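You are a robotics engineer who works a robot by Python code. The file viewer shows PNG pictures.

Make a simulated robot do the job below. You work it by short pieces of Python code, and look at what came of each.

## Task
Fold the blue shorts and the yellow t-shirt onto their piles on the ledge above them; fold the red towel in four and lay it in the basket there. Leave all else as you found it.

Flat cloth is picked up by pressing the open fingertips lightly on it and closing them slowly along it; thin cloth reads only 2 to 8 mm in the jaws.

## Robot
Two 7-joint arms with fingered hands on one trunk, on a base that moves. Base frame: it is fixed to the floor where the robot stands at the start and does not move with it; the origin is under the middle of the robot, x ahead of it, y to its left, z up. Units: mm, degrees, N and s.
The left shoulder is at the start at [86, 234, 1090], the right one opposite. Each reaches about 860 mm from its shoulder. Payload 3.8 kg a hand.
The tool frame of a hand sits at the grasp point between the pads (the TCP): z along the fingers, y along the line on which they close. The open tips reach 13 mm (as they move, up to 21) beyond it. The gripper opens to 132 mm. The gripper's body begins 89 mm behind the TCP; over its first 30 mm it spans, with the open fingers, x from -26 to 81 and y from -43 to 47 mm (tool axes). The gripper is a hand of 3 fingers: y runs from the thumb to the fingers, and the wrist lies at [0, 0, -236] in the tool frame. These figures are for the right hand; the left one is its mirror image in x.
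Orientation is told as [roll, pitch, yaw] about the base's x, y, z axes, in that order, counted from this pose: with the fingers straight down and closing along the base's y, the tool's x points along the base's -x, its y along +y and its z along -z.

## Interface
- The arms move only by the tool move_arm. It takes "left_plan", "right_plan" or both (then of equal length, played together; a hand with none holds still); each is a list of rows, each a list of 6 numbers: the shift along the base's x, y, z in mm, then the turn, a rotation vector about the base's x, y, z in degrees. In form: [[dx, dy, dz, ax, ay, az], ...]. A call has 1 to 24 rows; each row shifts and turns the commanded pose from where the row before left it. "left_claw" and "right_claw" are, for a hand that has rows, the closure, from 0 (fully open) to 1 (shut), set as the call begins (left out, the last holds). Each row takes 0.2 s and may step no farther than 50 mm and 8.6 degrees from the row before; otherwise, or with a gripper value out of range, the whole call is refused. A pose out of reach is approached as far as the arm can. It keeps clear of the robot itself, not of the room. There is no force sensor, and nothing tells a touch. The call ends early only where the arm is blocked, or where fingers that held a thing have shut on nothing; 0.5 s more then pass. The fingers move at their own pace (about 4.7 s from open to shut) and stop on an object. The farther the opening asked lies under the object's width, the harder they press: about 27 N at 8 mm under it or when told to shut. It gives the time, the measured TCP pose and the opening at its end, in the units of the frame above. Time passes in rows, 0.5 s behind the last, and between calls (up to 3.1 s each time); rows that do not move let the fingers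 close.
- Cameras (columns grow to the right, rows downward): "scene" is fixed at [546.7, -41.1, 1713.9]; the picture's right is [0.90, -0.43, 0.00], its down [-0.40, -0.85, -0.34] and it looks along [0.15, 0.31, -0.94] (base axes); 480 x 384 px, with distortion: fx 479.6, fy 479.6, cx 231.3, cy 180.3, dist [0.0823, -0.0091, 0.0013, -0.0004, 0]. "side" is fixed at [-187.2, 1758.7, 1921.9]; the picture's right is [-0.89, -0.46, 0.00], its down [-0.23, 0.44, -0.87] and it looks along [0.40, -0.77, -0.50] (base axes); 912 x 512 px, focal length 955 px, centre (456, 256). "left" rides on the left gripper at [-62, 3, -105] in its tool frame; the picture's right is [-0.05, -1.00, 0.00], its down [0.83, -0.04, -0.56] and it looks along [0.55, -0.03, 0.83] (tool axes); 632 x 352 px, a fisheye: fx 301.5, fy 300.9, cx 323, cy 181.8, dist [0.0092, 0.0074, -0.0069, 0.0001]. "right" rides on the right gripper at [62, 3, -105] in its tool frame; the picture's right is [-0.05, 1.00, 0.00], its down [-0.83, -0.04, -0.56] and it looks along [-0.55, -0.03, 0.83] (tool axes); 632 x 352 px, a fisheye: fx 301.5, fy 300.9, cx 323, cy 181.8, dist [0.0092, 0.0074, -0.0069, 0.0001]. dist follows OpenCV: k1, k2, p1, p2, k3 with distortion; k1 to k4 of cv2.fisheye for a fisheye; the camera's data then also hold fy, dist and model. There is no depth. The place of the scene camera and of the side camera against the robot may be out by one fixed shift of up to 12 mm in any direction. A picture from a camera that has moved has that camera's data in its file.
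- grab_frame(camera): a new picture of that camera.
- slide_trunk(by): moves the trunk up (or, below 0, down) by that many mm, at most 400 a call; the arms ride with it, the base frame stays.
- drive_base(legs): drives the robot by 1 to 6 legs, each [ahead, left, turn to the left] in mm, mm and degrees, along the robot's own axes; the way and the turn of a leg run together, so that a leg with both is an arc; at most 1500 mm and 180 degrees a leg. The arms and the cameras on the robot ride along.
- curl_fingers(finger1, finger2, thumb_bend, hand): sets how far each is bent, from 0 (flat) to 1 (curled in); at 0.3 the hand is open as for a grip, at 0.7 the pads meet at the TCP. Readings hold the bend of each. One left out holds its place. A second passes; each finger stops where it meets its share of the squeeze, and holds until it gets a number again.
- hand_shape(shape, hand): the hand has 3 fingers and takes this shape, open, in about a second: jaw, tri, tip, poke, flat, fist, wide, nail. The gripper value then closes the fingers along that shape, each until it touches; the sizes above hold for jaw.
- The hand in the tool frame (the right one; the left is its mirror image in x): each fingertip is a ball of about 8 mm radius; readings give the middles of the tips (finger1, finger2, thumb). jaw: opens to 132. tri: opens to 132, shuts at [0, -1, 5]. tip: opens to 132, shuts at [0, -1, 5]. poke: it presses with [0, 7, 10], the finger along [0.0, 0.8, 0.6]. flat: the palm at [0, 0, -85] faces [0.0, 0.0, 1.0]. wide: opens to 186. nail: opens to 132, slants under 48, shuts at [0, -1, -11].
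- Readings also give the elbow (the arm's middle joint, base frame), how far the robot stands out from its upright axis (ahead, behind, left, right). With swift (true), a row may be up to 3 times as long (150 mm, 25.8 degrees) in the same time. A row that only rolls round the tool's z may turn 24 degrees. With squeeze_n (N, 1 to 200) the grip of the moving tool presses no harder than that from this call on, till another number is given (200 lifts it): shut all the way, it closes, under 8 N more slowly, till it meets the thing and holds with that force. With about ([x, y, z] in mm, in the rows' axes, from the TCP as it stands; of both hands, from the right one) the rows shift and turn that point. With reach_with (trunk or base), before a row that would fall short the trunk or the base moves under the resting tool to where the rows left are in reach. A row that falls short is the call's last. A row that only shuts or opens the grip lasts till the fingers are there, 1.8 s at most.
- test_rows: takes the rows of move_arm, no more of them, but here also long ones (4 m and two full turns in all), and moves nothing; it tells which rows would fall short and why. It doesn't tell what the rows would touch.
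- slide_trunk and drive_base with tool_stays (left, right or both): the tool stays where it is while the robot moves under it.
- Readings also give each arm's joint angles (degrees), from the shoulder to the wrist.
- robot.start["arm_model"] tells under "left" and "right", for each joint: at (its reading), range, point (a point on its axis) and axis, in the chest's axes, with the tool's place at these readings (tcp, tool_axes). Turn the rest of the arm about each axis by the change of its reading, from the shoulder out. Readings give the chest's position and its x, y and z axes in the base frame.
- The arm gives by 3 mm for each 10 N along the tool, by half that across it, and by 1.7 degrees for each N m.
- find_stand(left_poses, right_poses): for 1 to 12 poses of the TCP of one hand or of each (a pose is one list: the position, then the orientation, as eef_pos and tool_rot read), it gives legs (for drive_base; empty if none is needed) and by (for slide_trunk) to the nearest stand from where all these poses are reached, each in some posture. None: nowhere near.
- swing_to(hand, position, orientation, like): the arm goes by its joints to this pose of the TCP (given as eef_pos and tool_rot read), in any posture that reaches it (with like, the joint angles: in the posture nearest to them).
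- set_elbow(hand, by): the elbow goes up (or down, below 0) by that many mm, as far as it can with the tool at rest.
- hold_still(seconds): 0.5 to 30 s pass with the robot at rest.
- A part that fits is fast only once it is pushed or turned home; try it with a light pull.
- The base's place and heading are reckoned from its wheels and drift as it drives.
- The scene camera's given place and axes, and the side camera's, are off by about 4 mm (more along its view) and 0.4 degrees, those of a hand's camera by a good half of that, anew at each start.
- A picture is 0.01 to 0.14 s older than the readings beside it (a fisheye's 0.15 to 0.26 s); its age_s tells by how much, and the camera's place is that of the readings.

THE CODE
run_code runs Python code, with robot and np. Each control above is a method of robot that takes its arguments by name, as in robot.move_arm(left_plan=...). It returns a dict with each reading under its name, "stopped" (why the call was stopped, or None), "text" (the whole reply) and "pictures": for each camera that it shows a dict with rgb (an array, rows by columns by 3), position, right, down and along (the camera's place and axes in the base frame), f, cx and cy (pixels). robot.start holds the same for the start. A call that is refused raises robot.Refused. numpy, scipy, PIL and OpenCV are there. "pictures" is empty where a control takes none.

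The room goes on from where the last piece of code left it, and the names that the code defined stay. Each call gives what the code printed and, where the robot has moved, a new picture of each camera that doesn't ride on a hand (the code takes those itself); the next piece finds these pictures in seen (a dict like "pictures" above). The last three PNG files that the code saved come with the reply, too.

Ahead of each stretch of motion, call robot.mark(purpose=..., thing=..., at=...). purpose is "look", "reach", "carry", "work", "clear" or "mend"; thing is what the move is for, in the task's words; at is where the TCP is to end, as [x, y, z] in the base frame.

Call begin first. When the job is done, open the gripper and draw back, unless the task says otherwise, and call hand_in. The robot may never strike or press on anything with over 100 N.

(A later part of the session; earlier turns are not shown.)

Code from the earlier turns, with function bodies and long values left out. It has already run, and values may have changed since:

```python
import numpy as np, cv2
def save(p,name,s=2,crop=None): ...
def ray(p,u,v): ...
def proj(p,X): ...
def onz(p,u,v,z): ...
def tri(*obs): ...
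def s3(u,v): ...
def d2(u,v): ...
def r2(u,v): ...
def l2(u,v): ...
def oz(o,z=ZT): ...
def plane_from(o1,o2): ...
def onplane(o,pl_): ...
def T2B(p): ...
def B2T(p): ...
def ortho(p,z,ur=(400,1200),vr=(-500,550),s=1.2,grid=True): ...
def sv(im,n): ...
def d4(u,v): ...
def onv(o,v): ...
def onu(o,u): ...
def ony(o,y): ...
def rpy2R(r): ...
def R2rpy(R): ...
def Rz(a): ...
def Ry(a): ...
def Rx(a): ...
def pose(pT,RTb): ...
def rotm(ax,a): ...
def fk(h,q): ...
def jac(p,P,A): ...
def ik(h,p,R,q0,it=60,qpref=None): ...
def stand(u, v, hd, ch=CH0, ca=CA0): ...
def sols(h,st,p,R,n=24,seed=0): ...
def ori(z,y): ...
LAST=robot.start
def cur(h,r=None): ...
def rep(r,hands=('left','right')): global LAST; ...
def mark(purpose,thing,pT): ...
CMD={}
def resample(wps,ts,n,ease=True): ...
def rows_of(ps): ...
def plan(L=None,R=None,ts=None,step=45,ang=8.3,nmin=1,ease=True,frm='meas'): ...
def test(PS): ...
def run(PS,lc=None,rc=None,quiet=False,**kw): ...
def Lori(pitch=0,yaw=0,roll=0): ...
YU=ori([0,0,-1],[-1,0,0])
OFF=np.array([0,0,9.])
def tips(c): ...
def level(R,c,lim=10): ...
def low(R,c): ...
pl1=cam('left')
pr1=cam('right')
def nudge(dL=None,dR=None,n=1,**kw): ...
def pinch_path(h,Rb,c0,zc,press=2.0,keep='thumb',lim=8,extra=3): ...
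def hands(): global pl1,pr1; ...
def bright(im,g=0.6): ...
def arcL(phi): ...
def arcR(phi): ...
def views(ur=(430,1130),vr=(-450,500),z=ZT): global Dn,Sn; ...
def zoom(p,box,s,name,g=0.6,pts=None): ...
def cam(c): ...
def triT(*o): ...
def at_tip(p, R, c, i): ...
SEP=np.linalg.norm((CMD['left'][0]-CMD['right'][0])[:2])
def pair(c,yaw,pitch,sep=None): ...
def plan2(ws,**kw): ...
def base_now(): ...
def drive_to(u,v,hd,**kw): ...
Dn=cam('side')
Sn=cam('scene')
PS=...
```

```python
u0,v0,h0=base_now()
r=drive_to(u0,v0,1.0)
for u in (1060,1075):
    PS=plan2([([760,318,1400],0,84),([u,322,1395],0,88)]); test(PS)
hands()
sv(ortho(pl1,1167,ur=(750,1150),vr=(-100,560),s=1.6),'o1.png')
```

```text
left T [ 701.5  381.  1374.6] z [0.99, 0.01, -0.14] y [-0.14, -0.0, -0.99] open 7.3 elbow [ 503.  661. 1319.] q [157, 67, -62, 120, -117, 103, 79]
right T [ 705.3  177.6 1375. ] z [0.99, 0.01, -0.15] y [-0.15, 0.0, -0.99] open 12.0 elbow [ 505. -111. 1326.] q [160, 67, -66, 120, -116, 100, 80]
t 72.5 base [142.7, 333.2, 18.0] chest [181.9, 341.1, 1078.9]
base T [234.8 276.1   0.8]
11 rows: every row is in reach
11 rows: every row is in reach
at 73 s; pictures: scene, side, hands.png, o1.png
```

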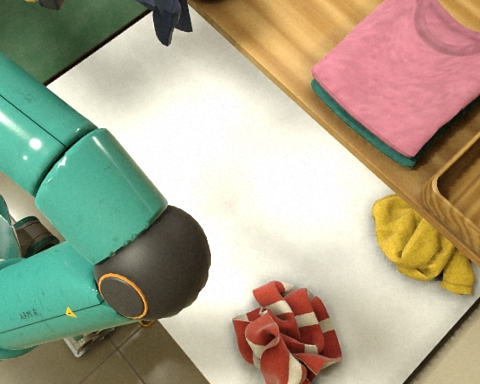

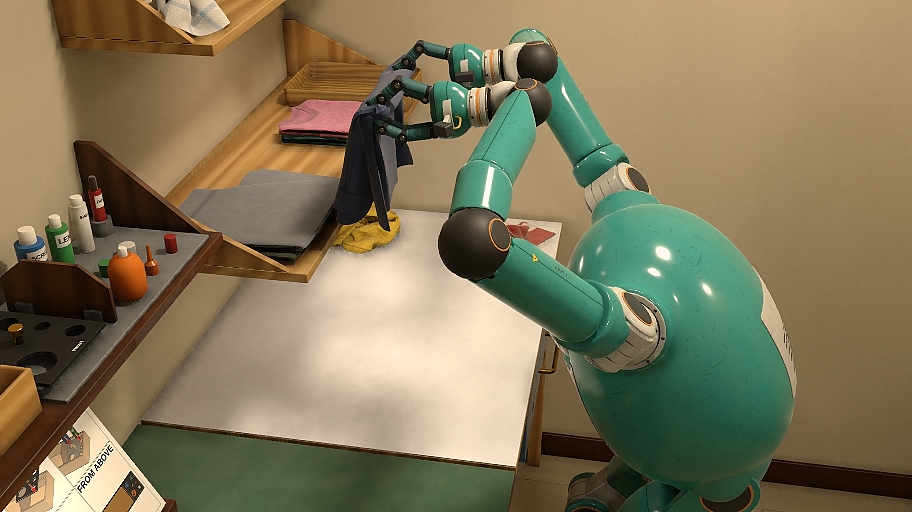

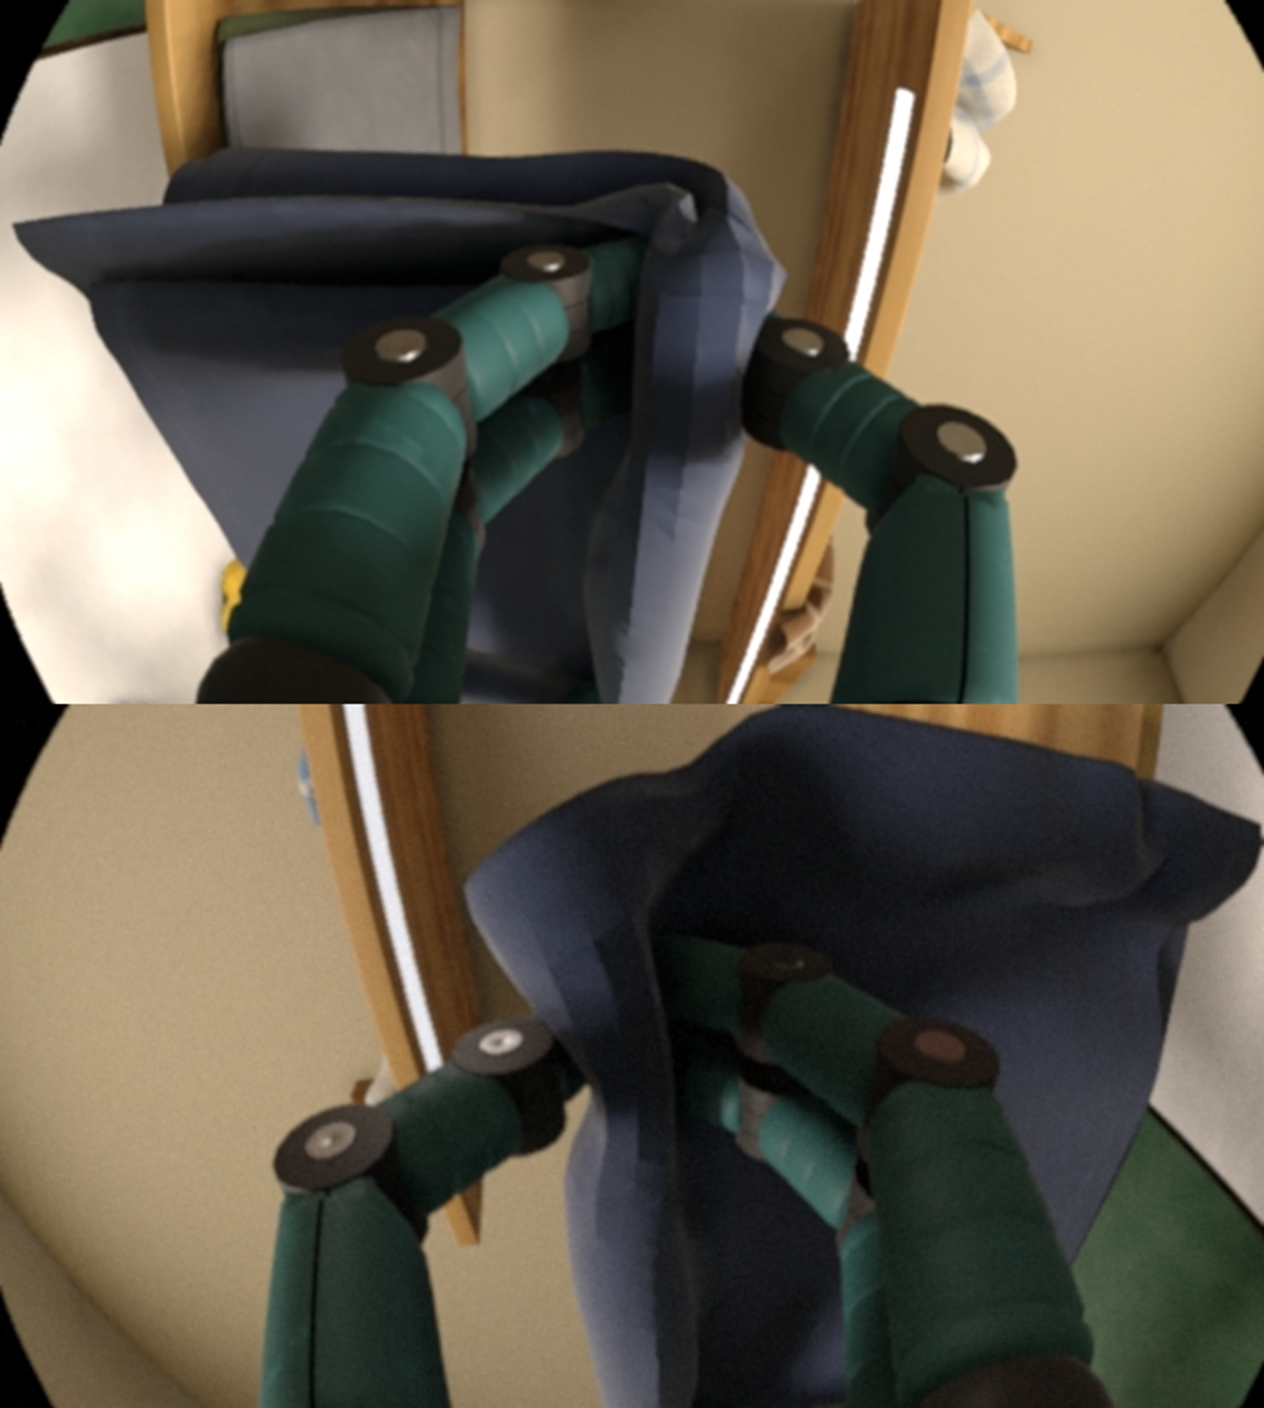

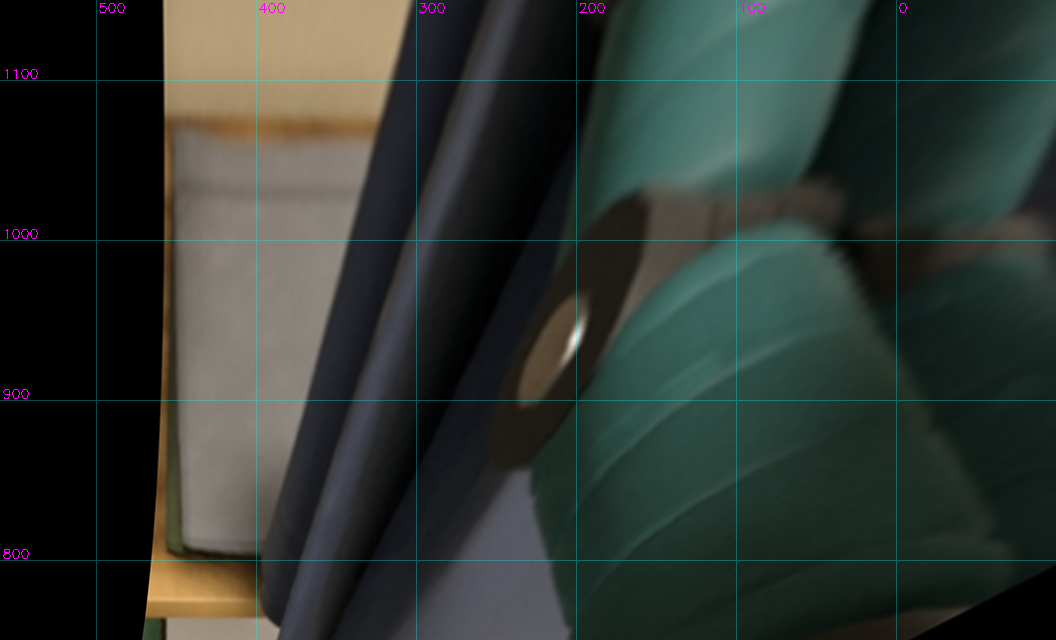

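```python
PS=plan2([([770,312,1395],0,84),([1074,318,1390],0,87)],step=36); r=run(PS)
a=zoom(cam('side'),(130,0,500,300),3,None,.6)
PS=plan2([([1055,318,1362],0,87),([1015,318,1342],0,85),([965,318,1308],0,80)],step=22); test(PS); r=run(PS)
b=zoom(cam('side'),(130,0,500,300),3,None,.6); sv(np.vstack([a,b]),'a.png'); hands()
```

```text
left T [1074.2  420.5 1388.6] z [1.0, 0.0, -0.05] y [-0.05, 0.0, -1.0] open 7.3 elbow [ 601.  529. 1255.] q [140, 39, -70, 37, -132, 44, 41]
right T [1073.8  216.6 1389.5] z [1.0, -0.0, -0.05] y [-0.05, -0.0, -1.0] open 12.0 elbow [ 599.  105. 1261.] q [145, 26, -75, 22, -130, 43, 43]
t 78.3 base [142.7, 333.2, 18.0] chest [182.0, 341.5, 1078.7]
9 rows: every row is in reach
left T [ 964.7  420.8 1306.8] z [0.98, -0.0, -0.18] y [-0.18, 0.0, -0.98] open 7.3 elbow [ 573.  649. 1239.] q [135, 61, -71, 87, -136, 67, 64]
right T [ 964.2  216.3 1307.4] z [0.98, -0.0, -0.17] y [-0.17, 0.0, -0.98] open 11.7 elbow [ 594.  -35. 1263.] q [141, 51, -78, 82, -137, 71, 71]
t 80.9 base [142.6, 333.2, 18.0] chest [181.5, 341.1, 1079.6]
at 81 s; pictures: scene, side, a.png, hands.png
```

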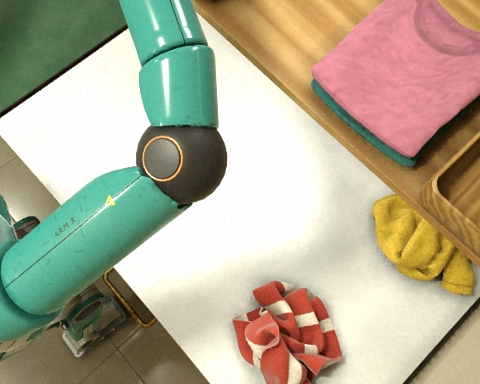

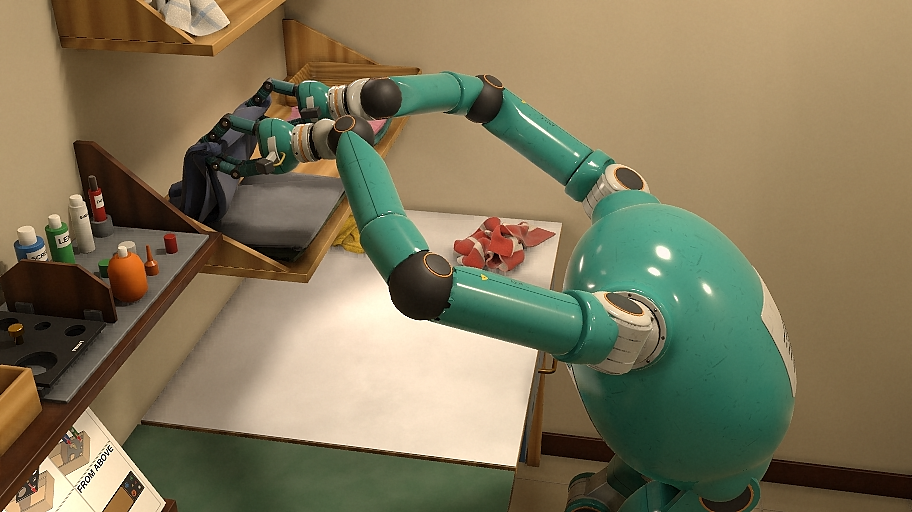

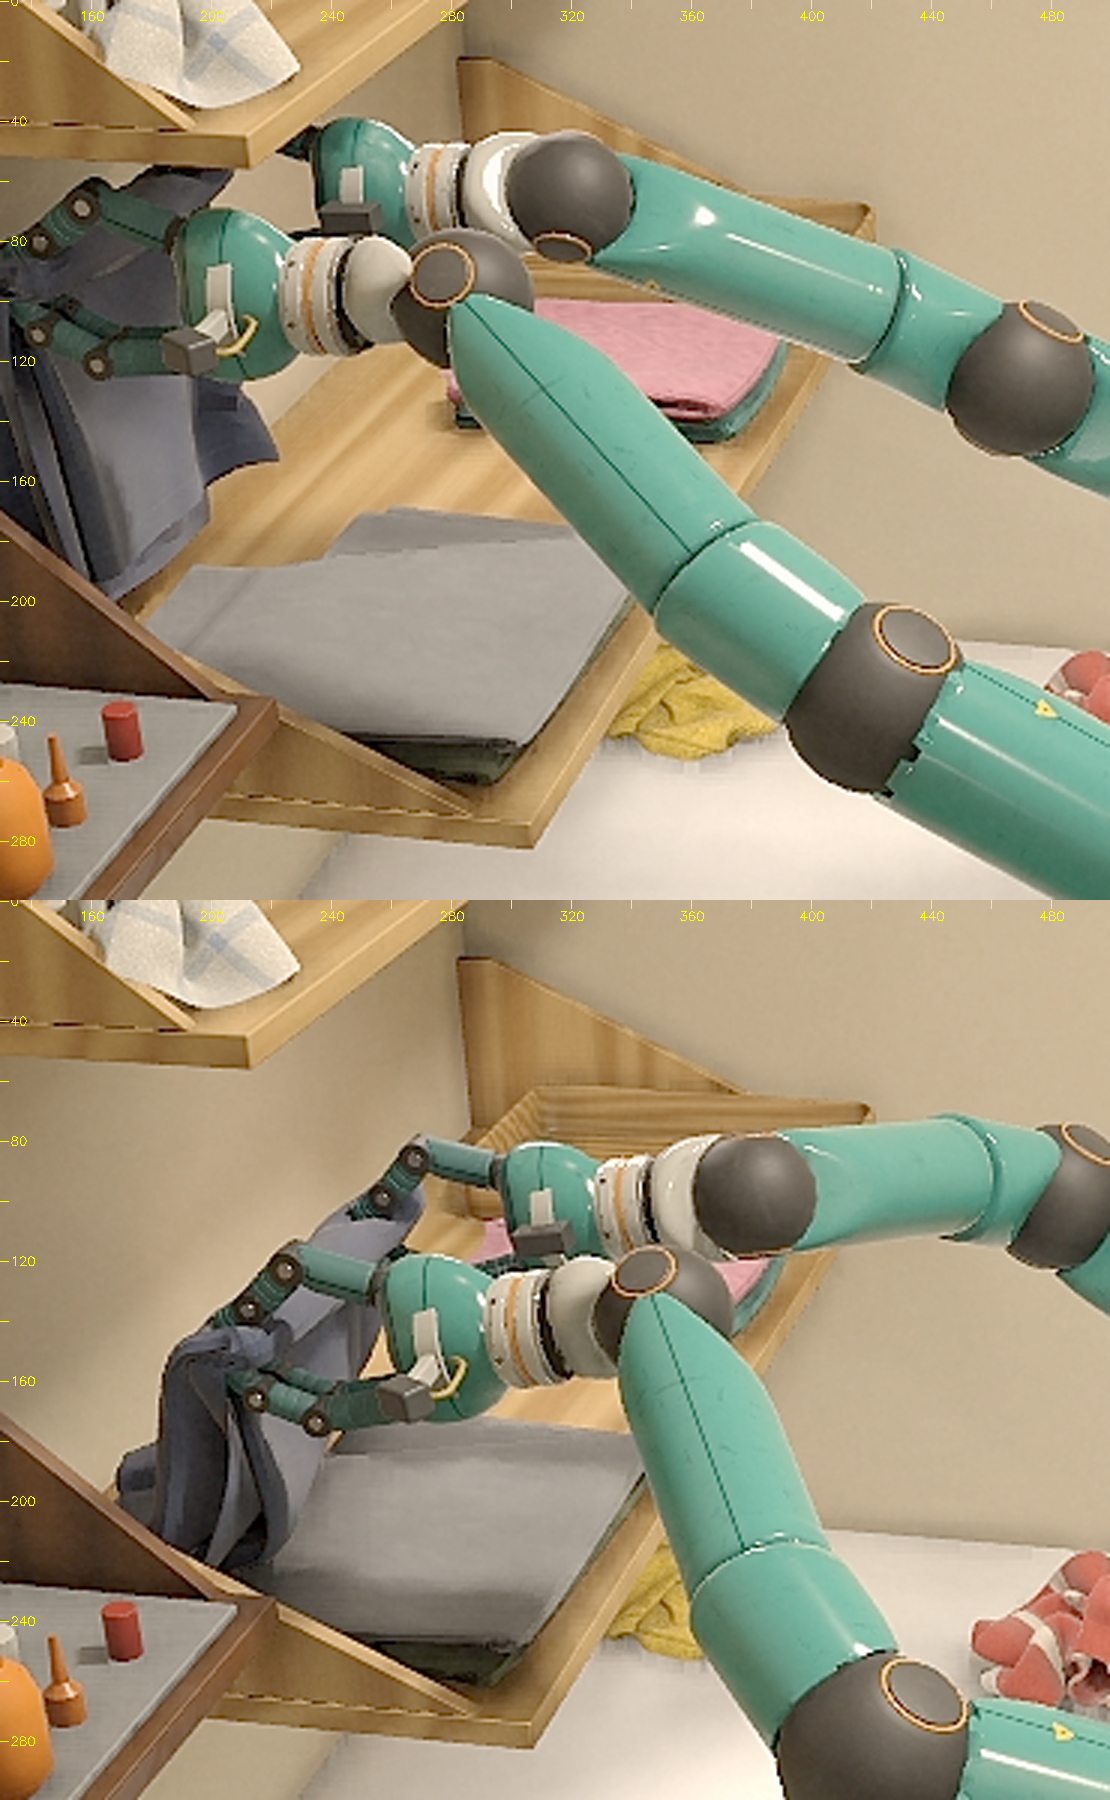

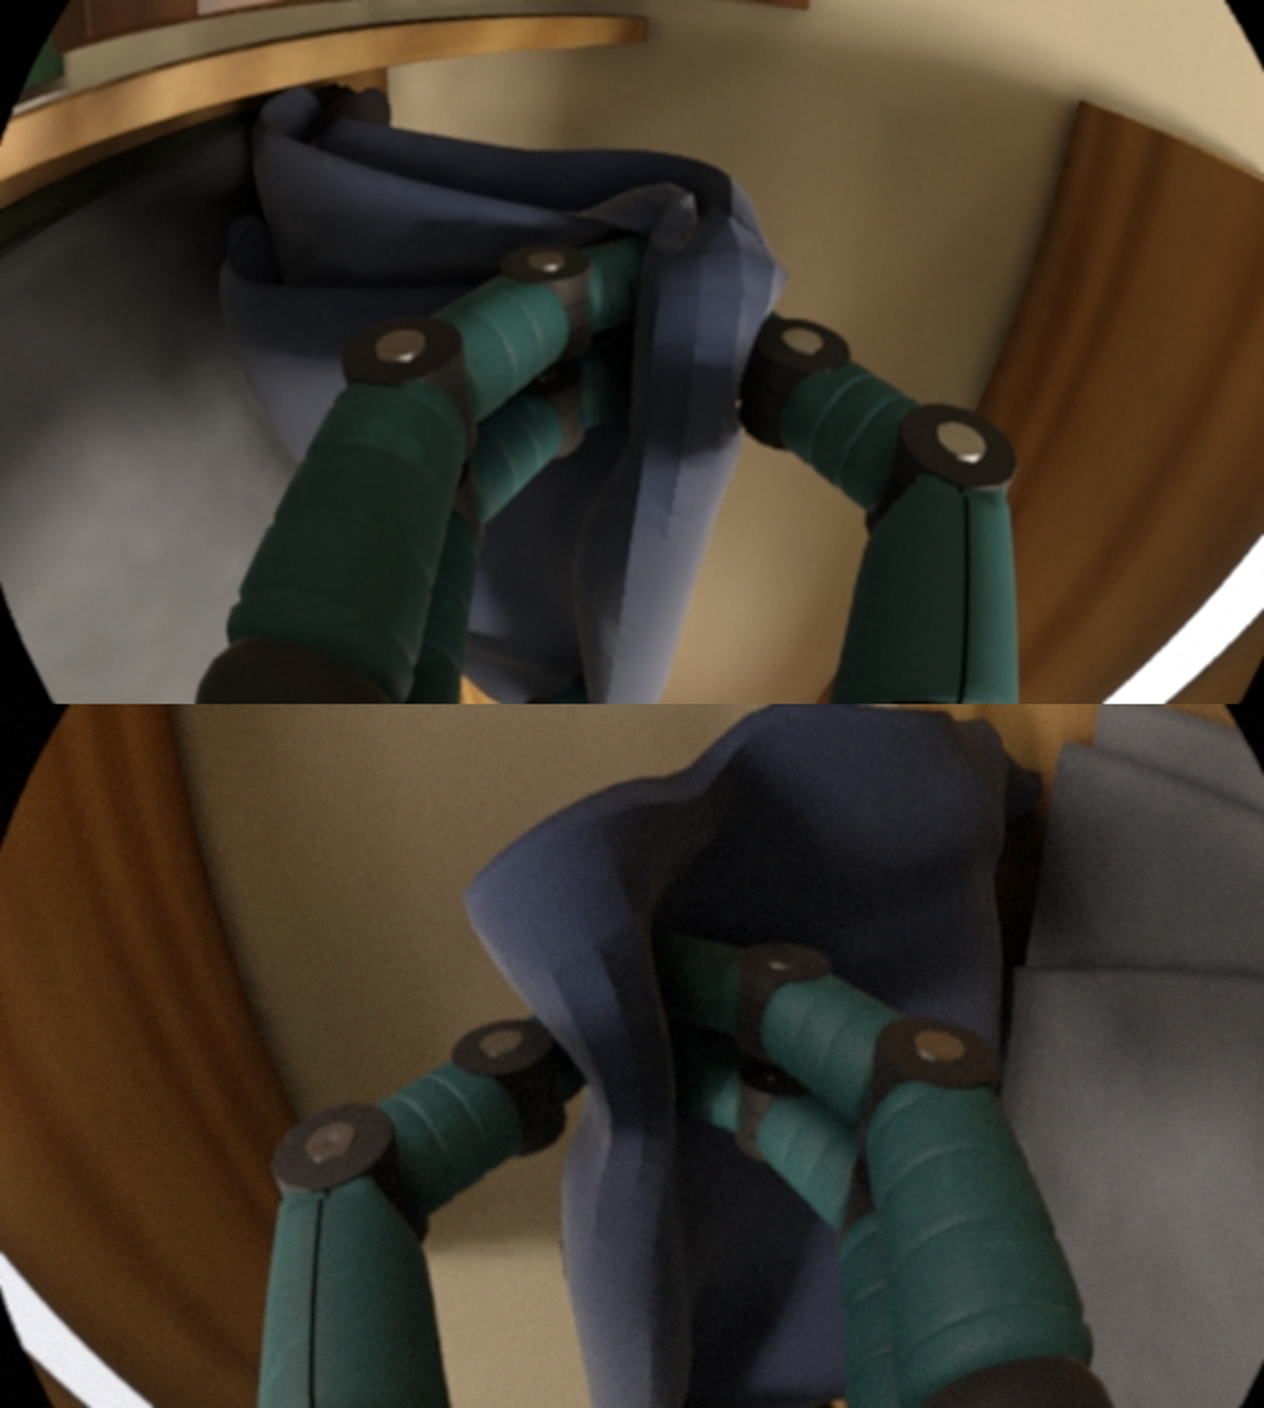

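```python
print(CMD['left'][0],CMD['right'][0],LAST['time_s'])
mark('carry','blue shorts',[846,420,1200])
PS=plan2([([905,318,1255],0,70),([846,318,1200],0,56)],step=22); test(PS); r=run(PS)
_=zoom(cam('side'),(130,60,430,300),5,'a.png',.6); hands()
```

```text
[ 965.    420.35 1308.  ] [ 965.    215.65 1308.  ] 80.9
10 rows: every row is in reach
left T [ 845.7  421.  1199.6] z [0.83, -0.0, -0.56] y [-0.56, 0.0, -0.83] open 6.8 elbow [ 545.  686. 1242.] q [136, 69, -70, 108, -112, 85, 69]
right T [ 846.1  217.2 1198.9] z [0.83, 0.0, -0.56] y [-0.56, -0.0, -0.83] open 11.4 elbow [ 581.  -68. 1266.] q [142, 57, -75, 103, -113, 88, 77]
t 83.6 base [142.6, 333.2, 18.0] chest [181.8, 341.4, 1078.9]
at 84 s; pictures: scene, side, a.png, hands.png
```

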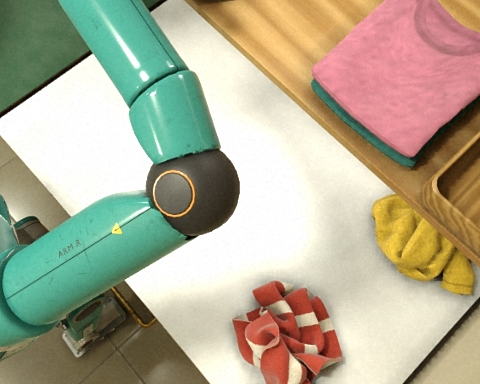

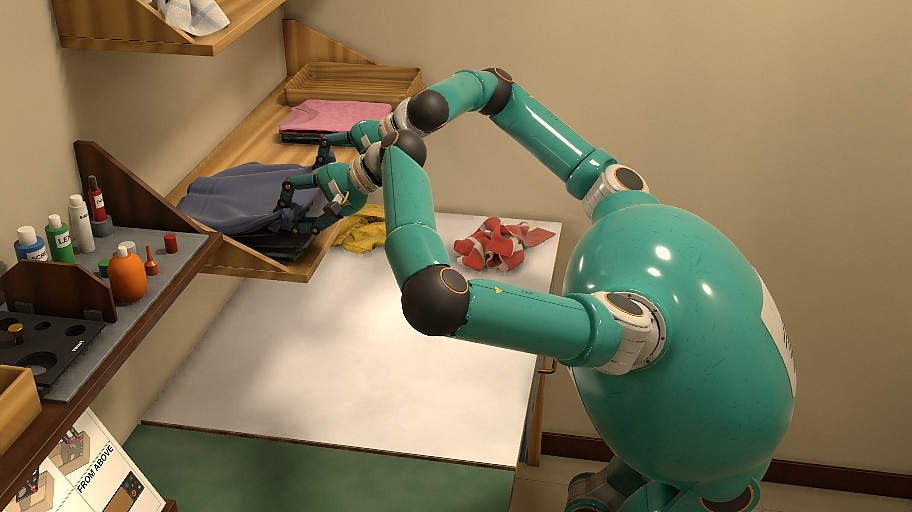

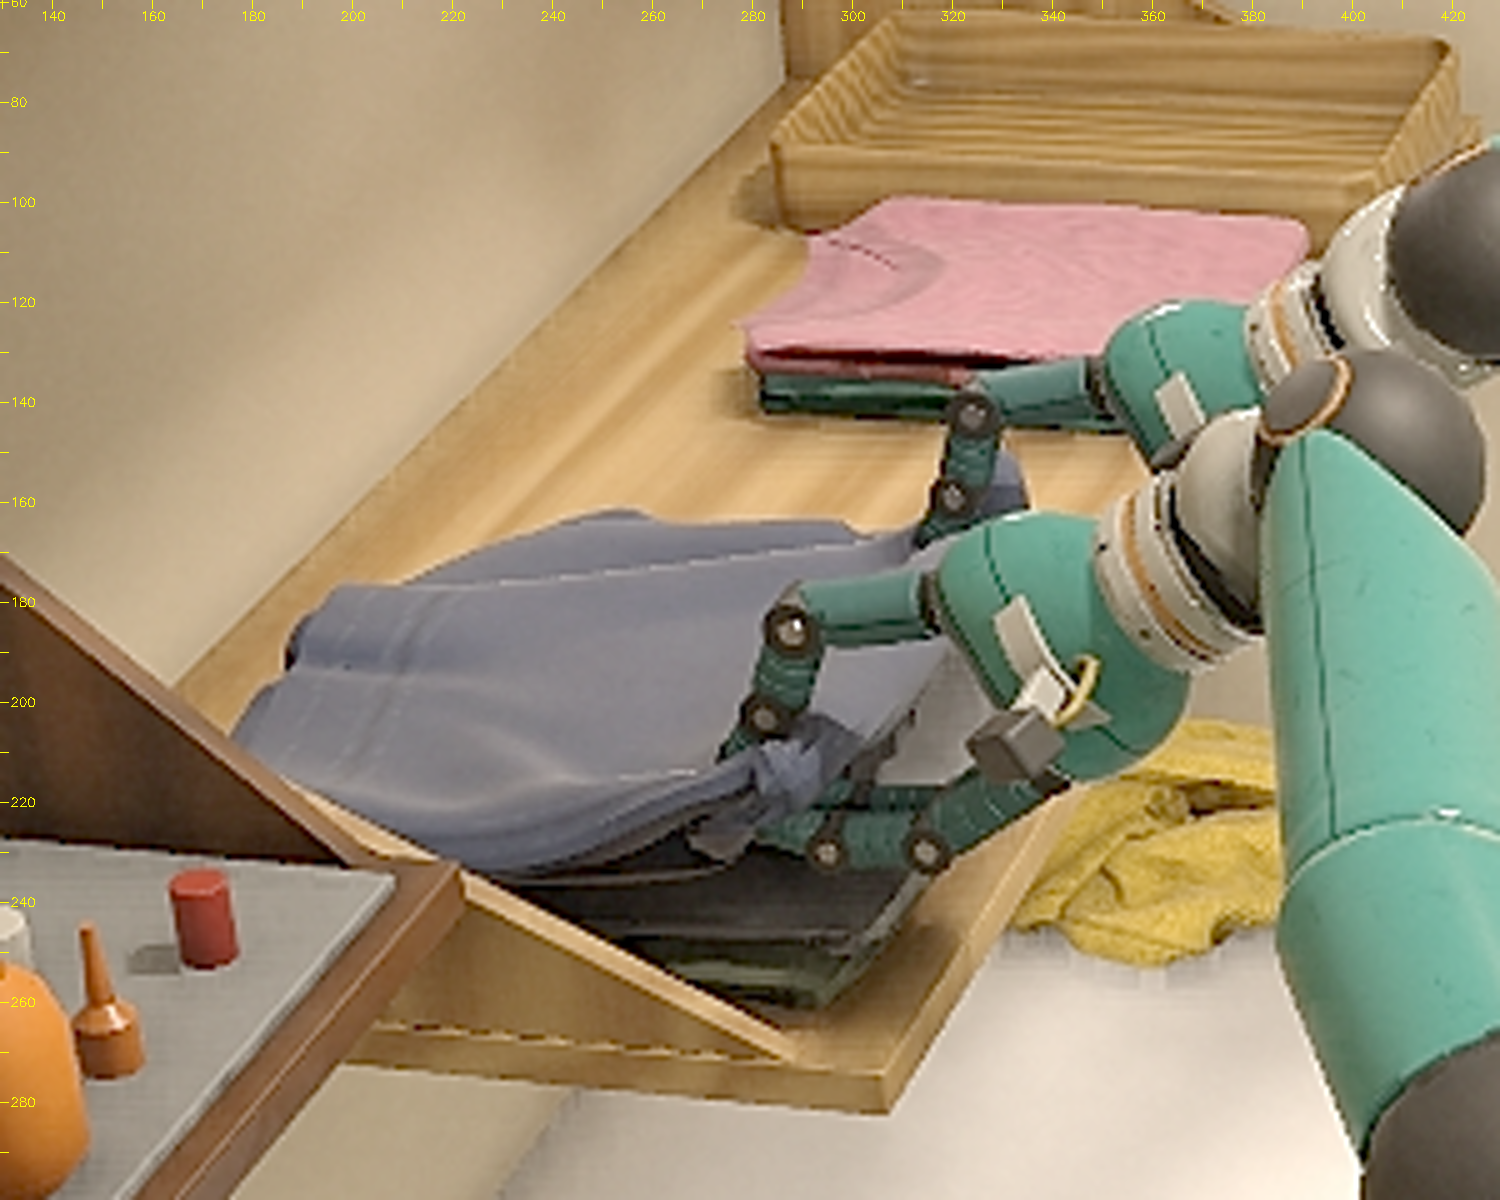

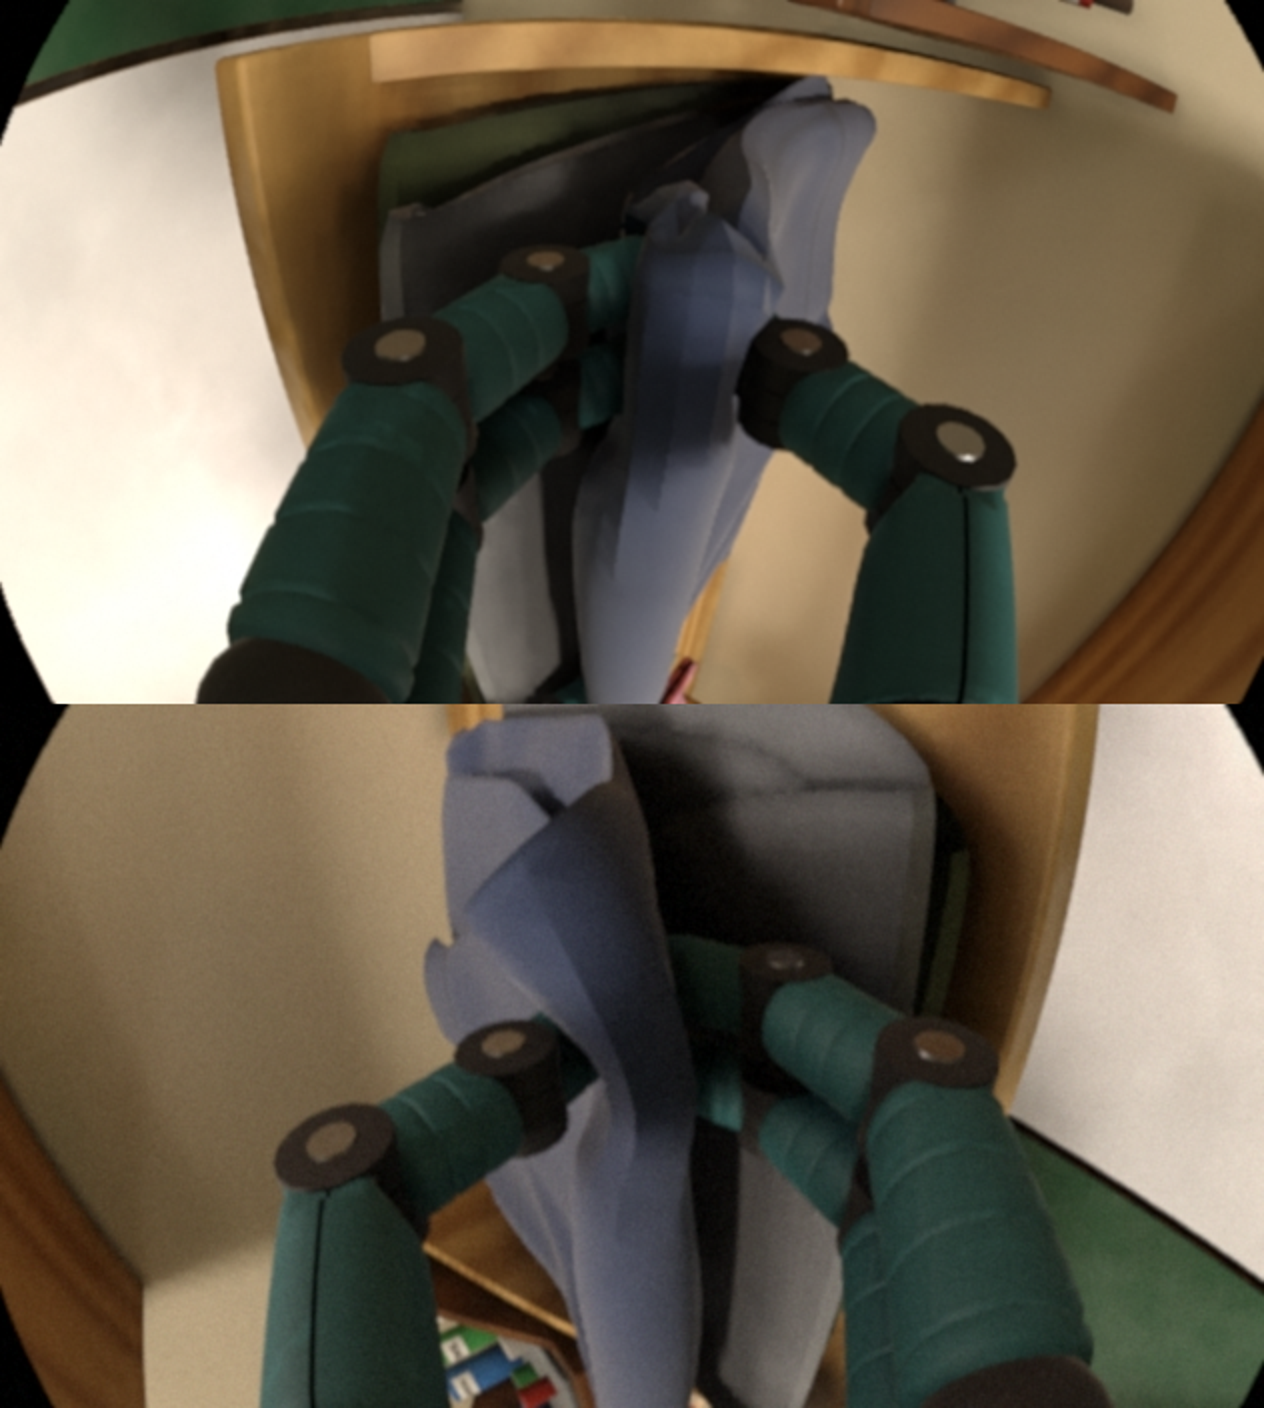

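```python
mark('clear','blue shorts',[740,420,1235])
PS=plan2([([850,318,1208],0,50),([848,318,1212],0,44),([805,318,1214],0,40),([745,318,1235],0,40)],ts=[0,.25,.5,.78,1],nmin=16,ease=False); r=run(PS,lc=.62,rc=.62)
Dn=cam('side')
_=zoom(Dn,(130,60,430,300),5,'a.png',.6); hands(); sv(ortho(Dn,1178,ur=(750,1200),s=1.4),'o1.png')
```

```text
left T [ 745.1  421.8 1234.2] z [0.64, 0.0, -0.77] y [-0.77, -0.0, -0.64] open 50.7 elbow [ 529.  678. 1276.] q [144, 68, -63, 105, -89, 103, 68]
right T [ 744.8  216.2 1234.4] z [0.64, 0.0, -0.76] y [-0.76, -0.0, -0.64] open 50.4 elbow [ 561.  -59. 1301.] q [149, 56, -67, 100, -90, 103, 76]
t 87.6 base [142.7, 333.2, 18.0] chest [182.2, 341.5, 1078.8]
at 88 s; pictures: scene, side, a.png, hands.png, o1.png
```

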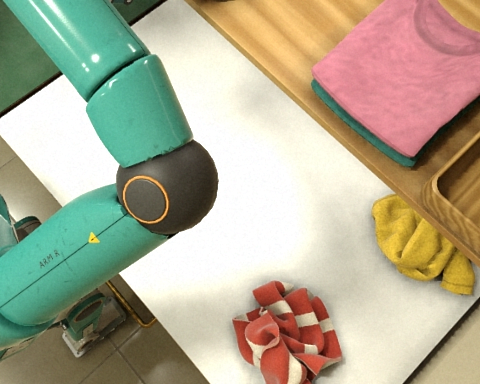

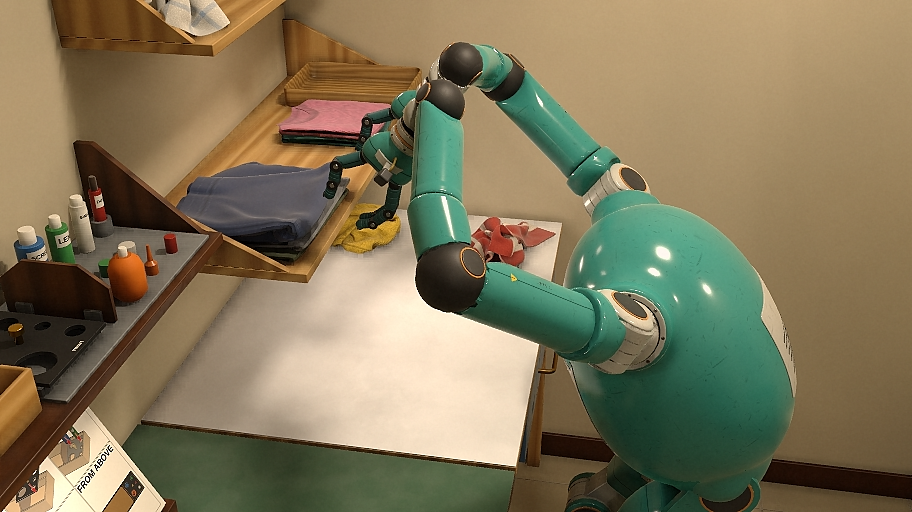

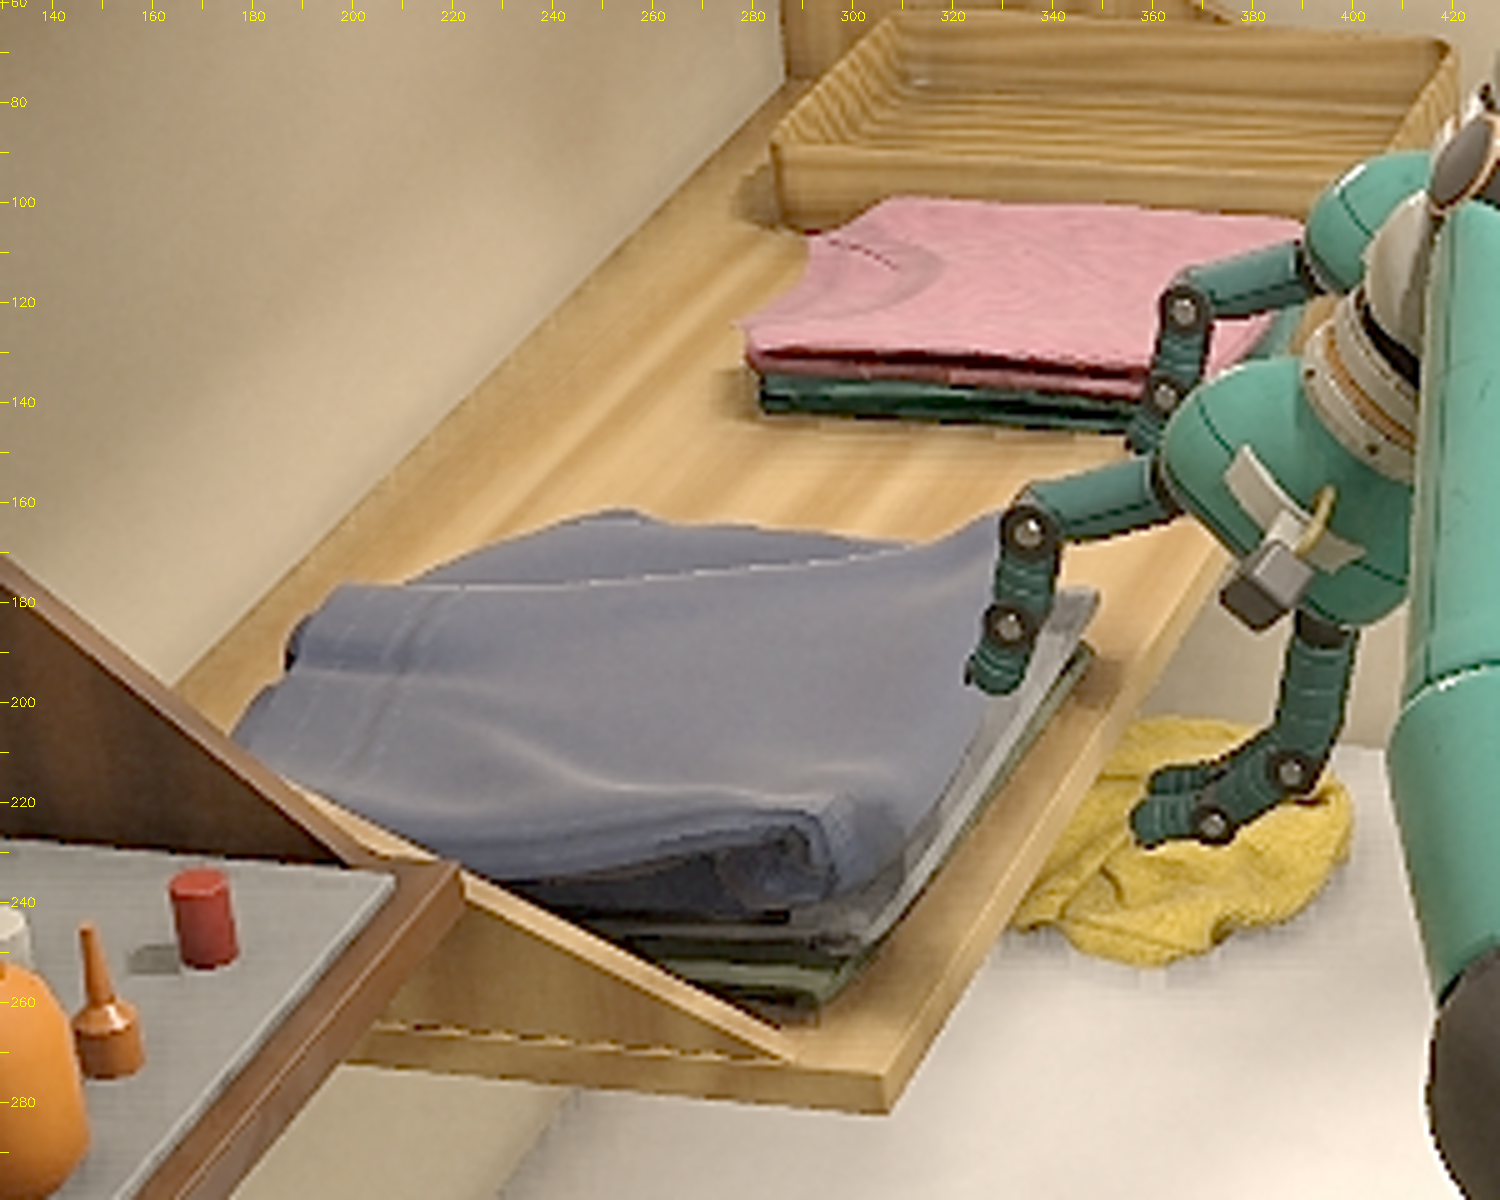

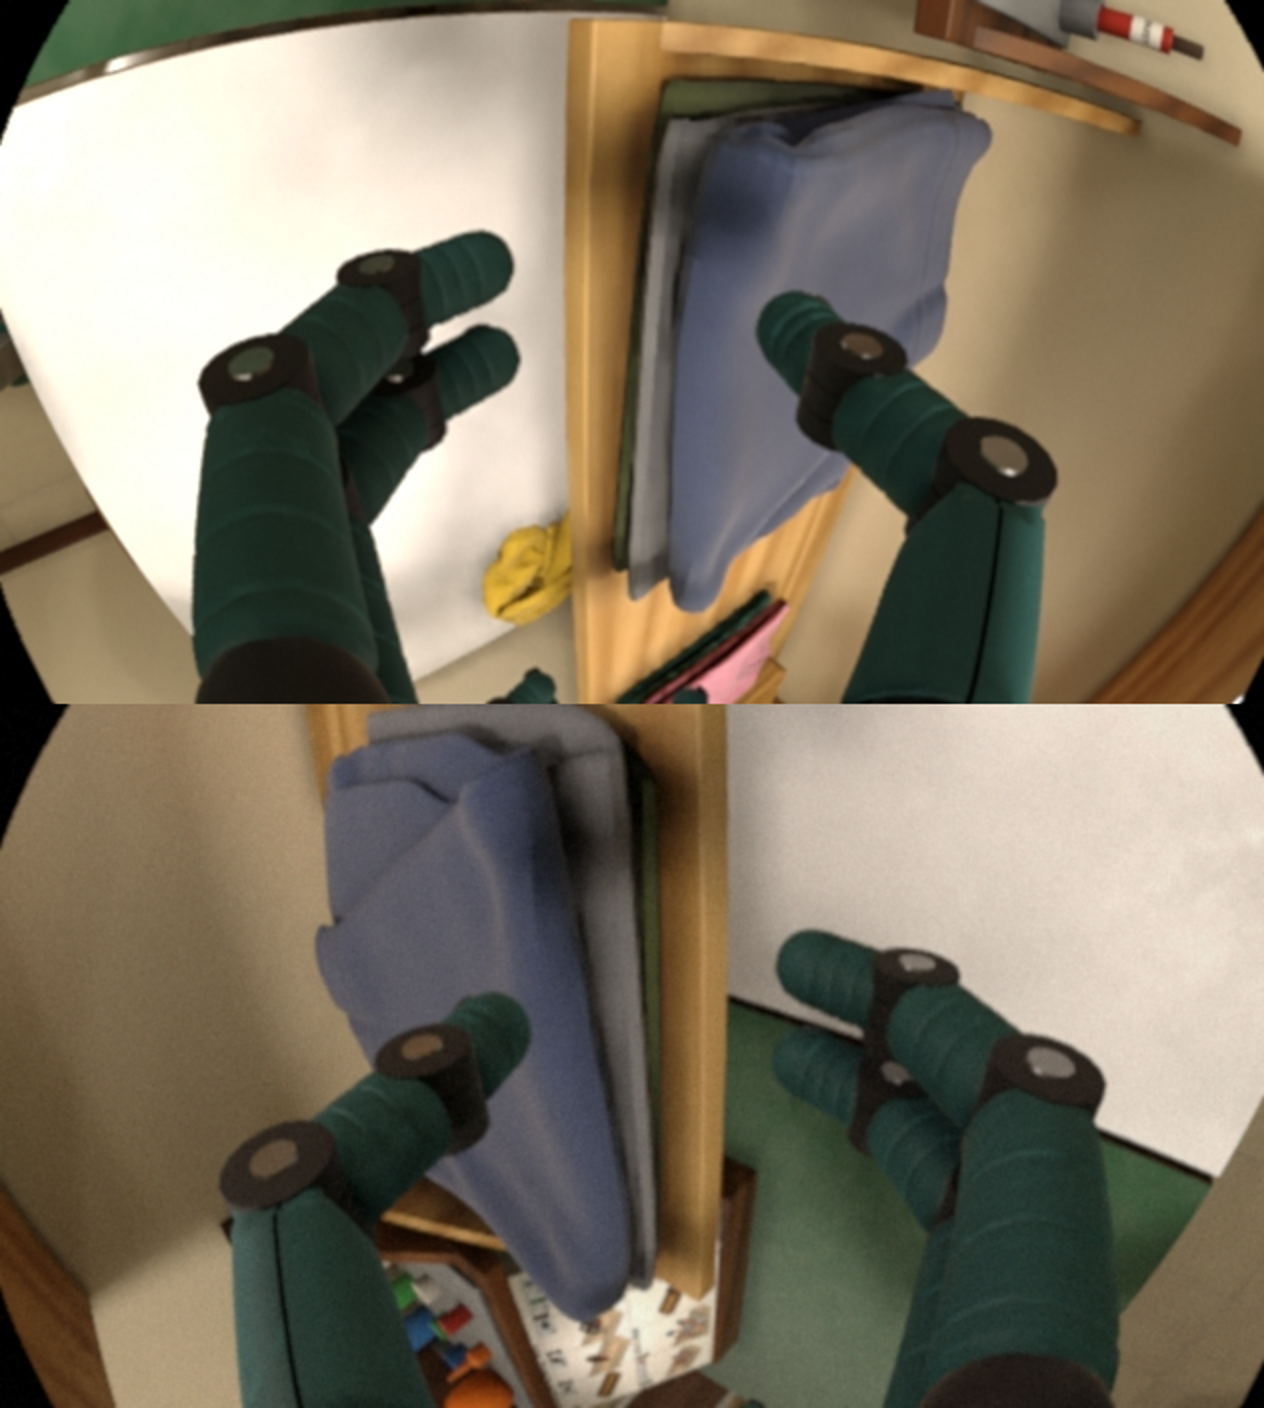

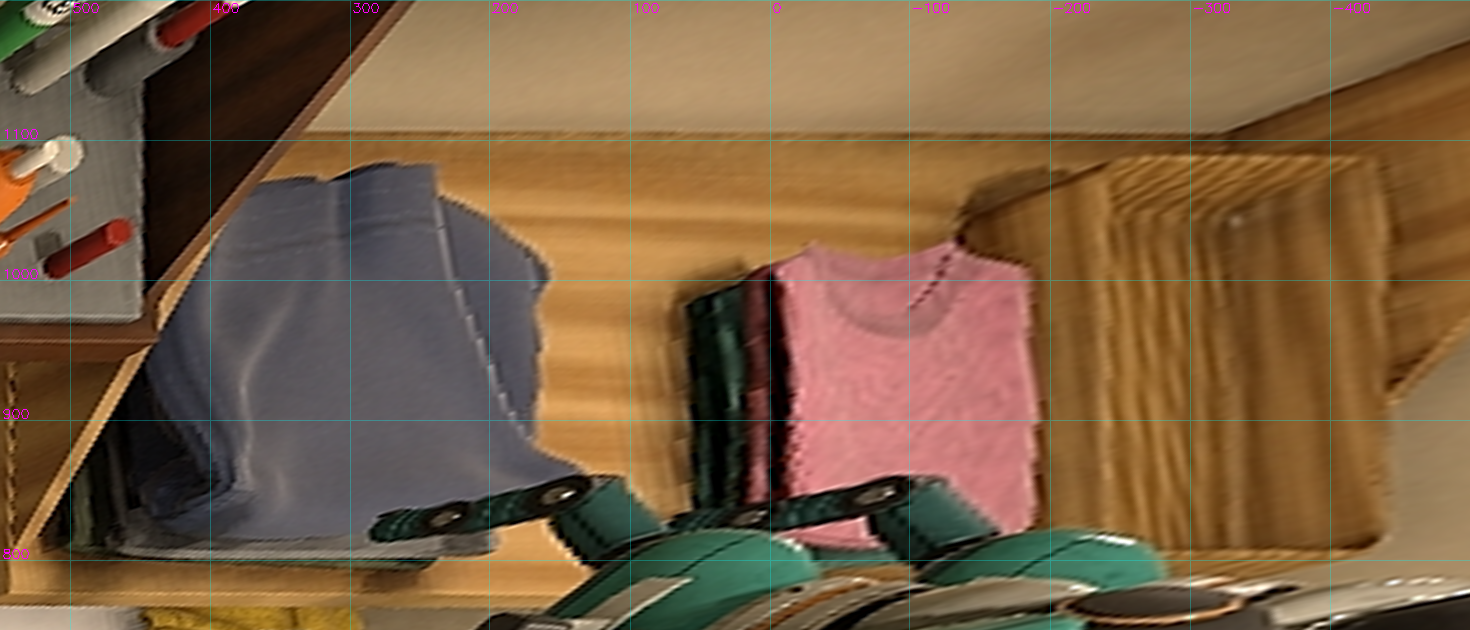

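```python
mark('reach','yellow t-shirt',[890,-260,830])
r=drive_to(228,165,0)
Rr=ori([.68,-.3,-.67],[-.4,-.92,0])
PS=plan(R=[([680,10,1100],ori([.64,-.1,-.76],[-.7,-.5,-.5])),([715,-110,940],ori([.67,-.25,-.7],[-.5,-.85,-.1])),([790,-185,895],Rr)],
        L=[([690,320,1130],Ry(-40)@YU),([660,335,1040],Ry(-40)@YU),([650,340,1000],Ry(-40)@YU)],frm='cmd',step=42)
test(PS); r=run(PS)
hands(); Sn=cam('scene'); Dn=cam('side')
_=zoom(pr1,(120,0,520,300),4,'a.png',.7); _=zoom(Sn,(350,170,480,310),8,'b.png',.9)
```

```text
left T [ 740.1  302.3 1235.2] z [0.64, -0.0, -0.77] y [-0.77, 0.01, -0.64] open 50.7 elbow [ 529.  563. 1277.] q [144, 68, -63, 105, -89, 103, 68]
right T [ 736.7   97.2 1234.6] z [0.64, -0.01, -0.76] y [-0.76, 0.01, -0.64] open 50.4 elbow [ 549. -173. 1301.] q [149, 56, -67, 100, -90, 103, 76]
t 89.1 base [169.1, 228.9, 17.2] chest [208.2, 232.2, 1078.9]
base T [229.2 168.7   0. ]
16 rows: left hand would fall short: row 12, 13, 14, 15, 16 (row 12: joint 4, 6 at its end (1 is at the shoulder); short by 15.0 mm and 0.0 degrees; another posture of the arm reaches the last pose; with reach_with the robot looks for a place from which the rows are in reach)
left T [ 663.3  335.2 1046.7] z [0.64, -0.0, -0.77] y [-0.77, -0.0, -0.64] open 50.7 elbow [ 561.  606. 1110.] q [99, 67, -29, 144, -102, 115, 88]
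right T [ 721.9 -118.2  931.5] z [0.67, -0.26, -0.69] y [-0.46, -0.88, -0.11] open 50.4 elbow [ 491. -342. 1046.] q [72, 76, -37, 143, -136, 106, 11]
t 93.0 base [169.0, 228.9, 17.2] chest [208.1, 233.9, 1079.2]
at 93 s; pictures: scene, side, hands.png, a.png, b.png
```

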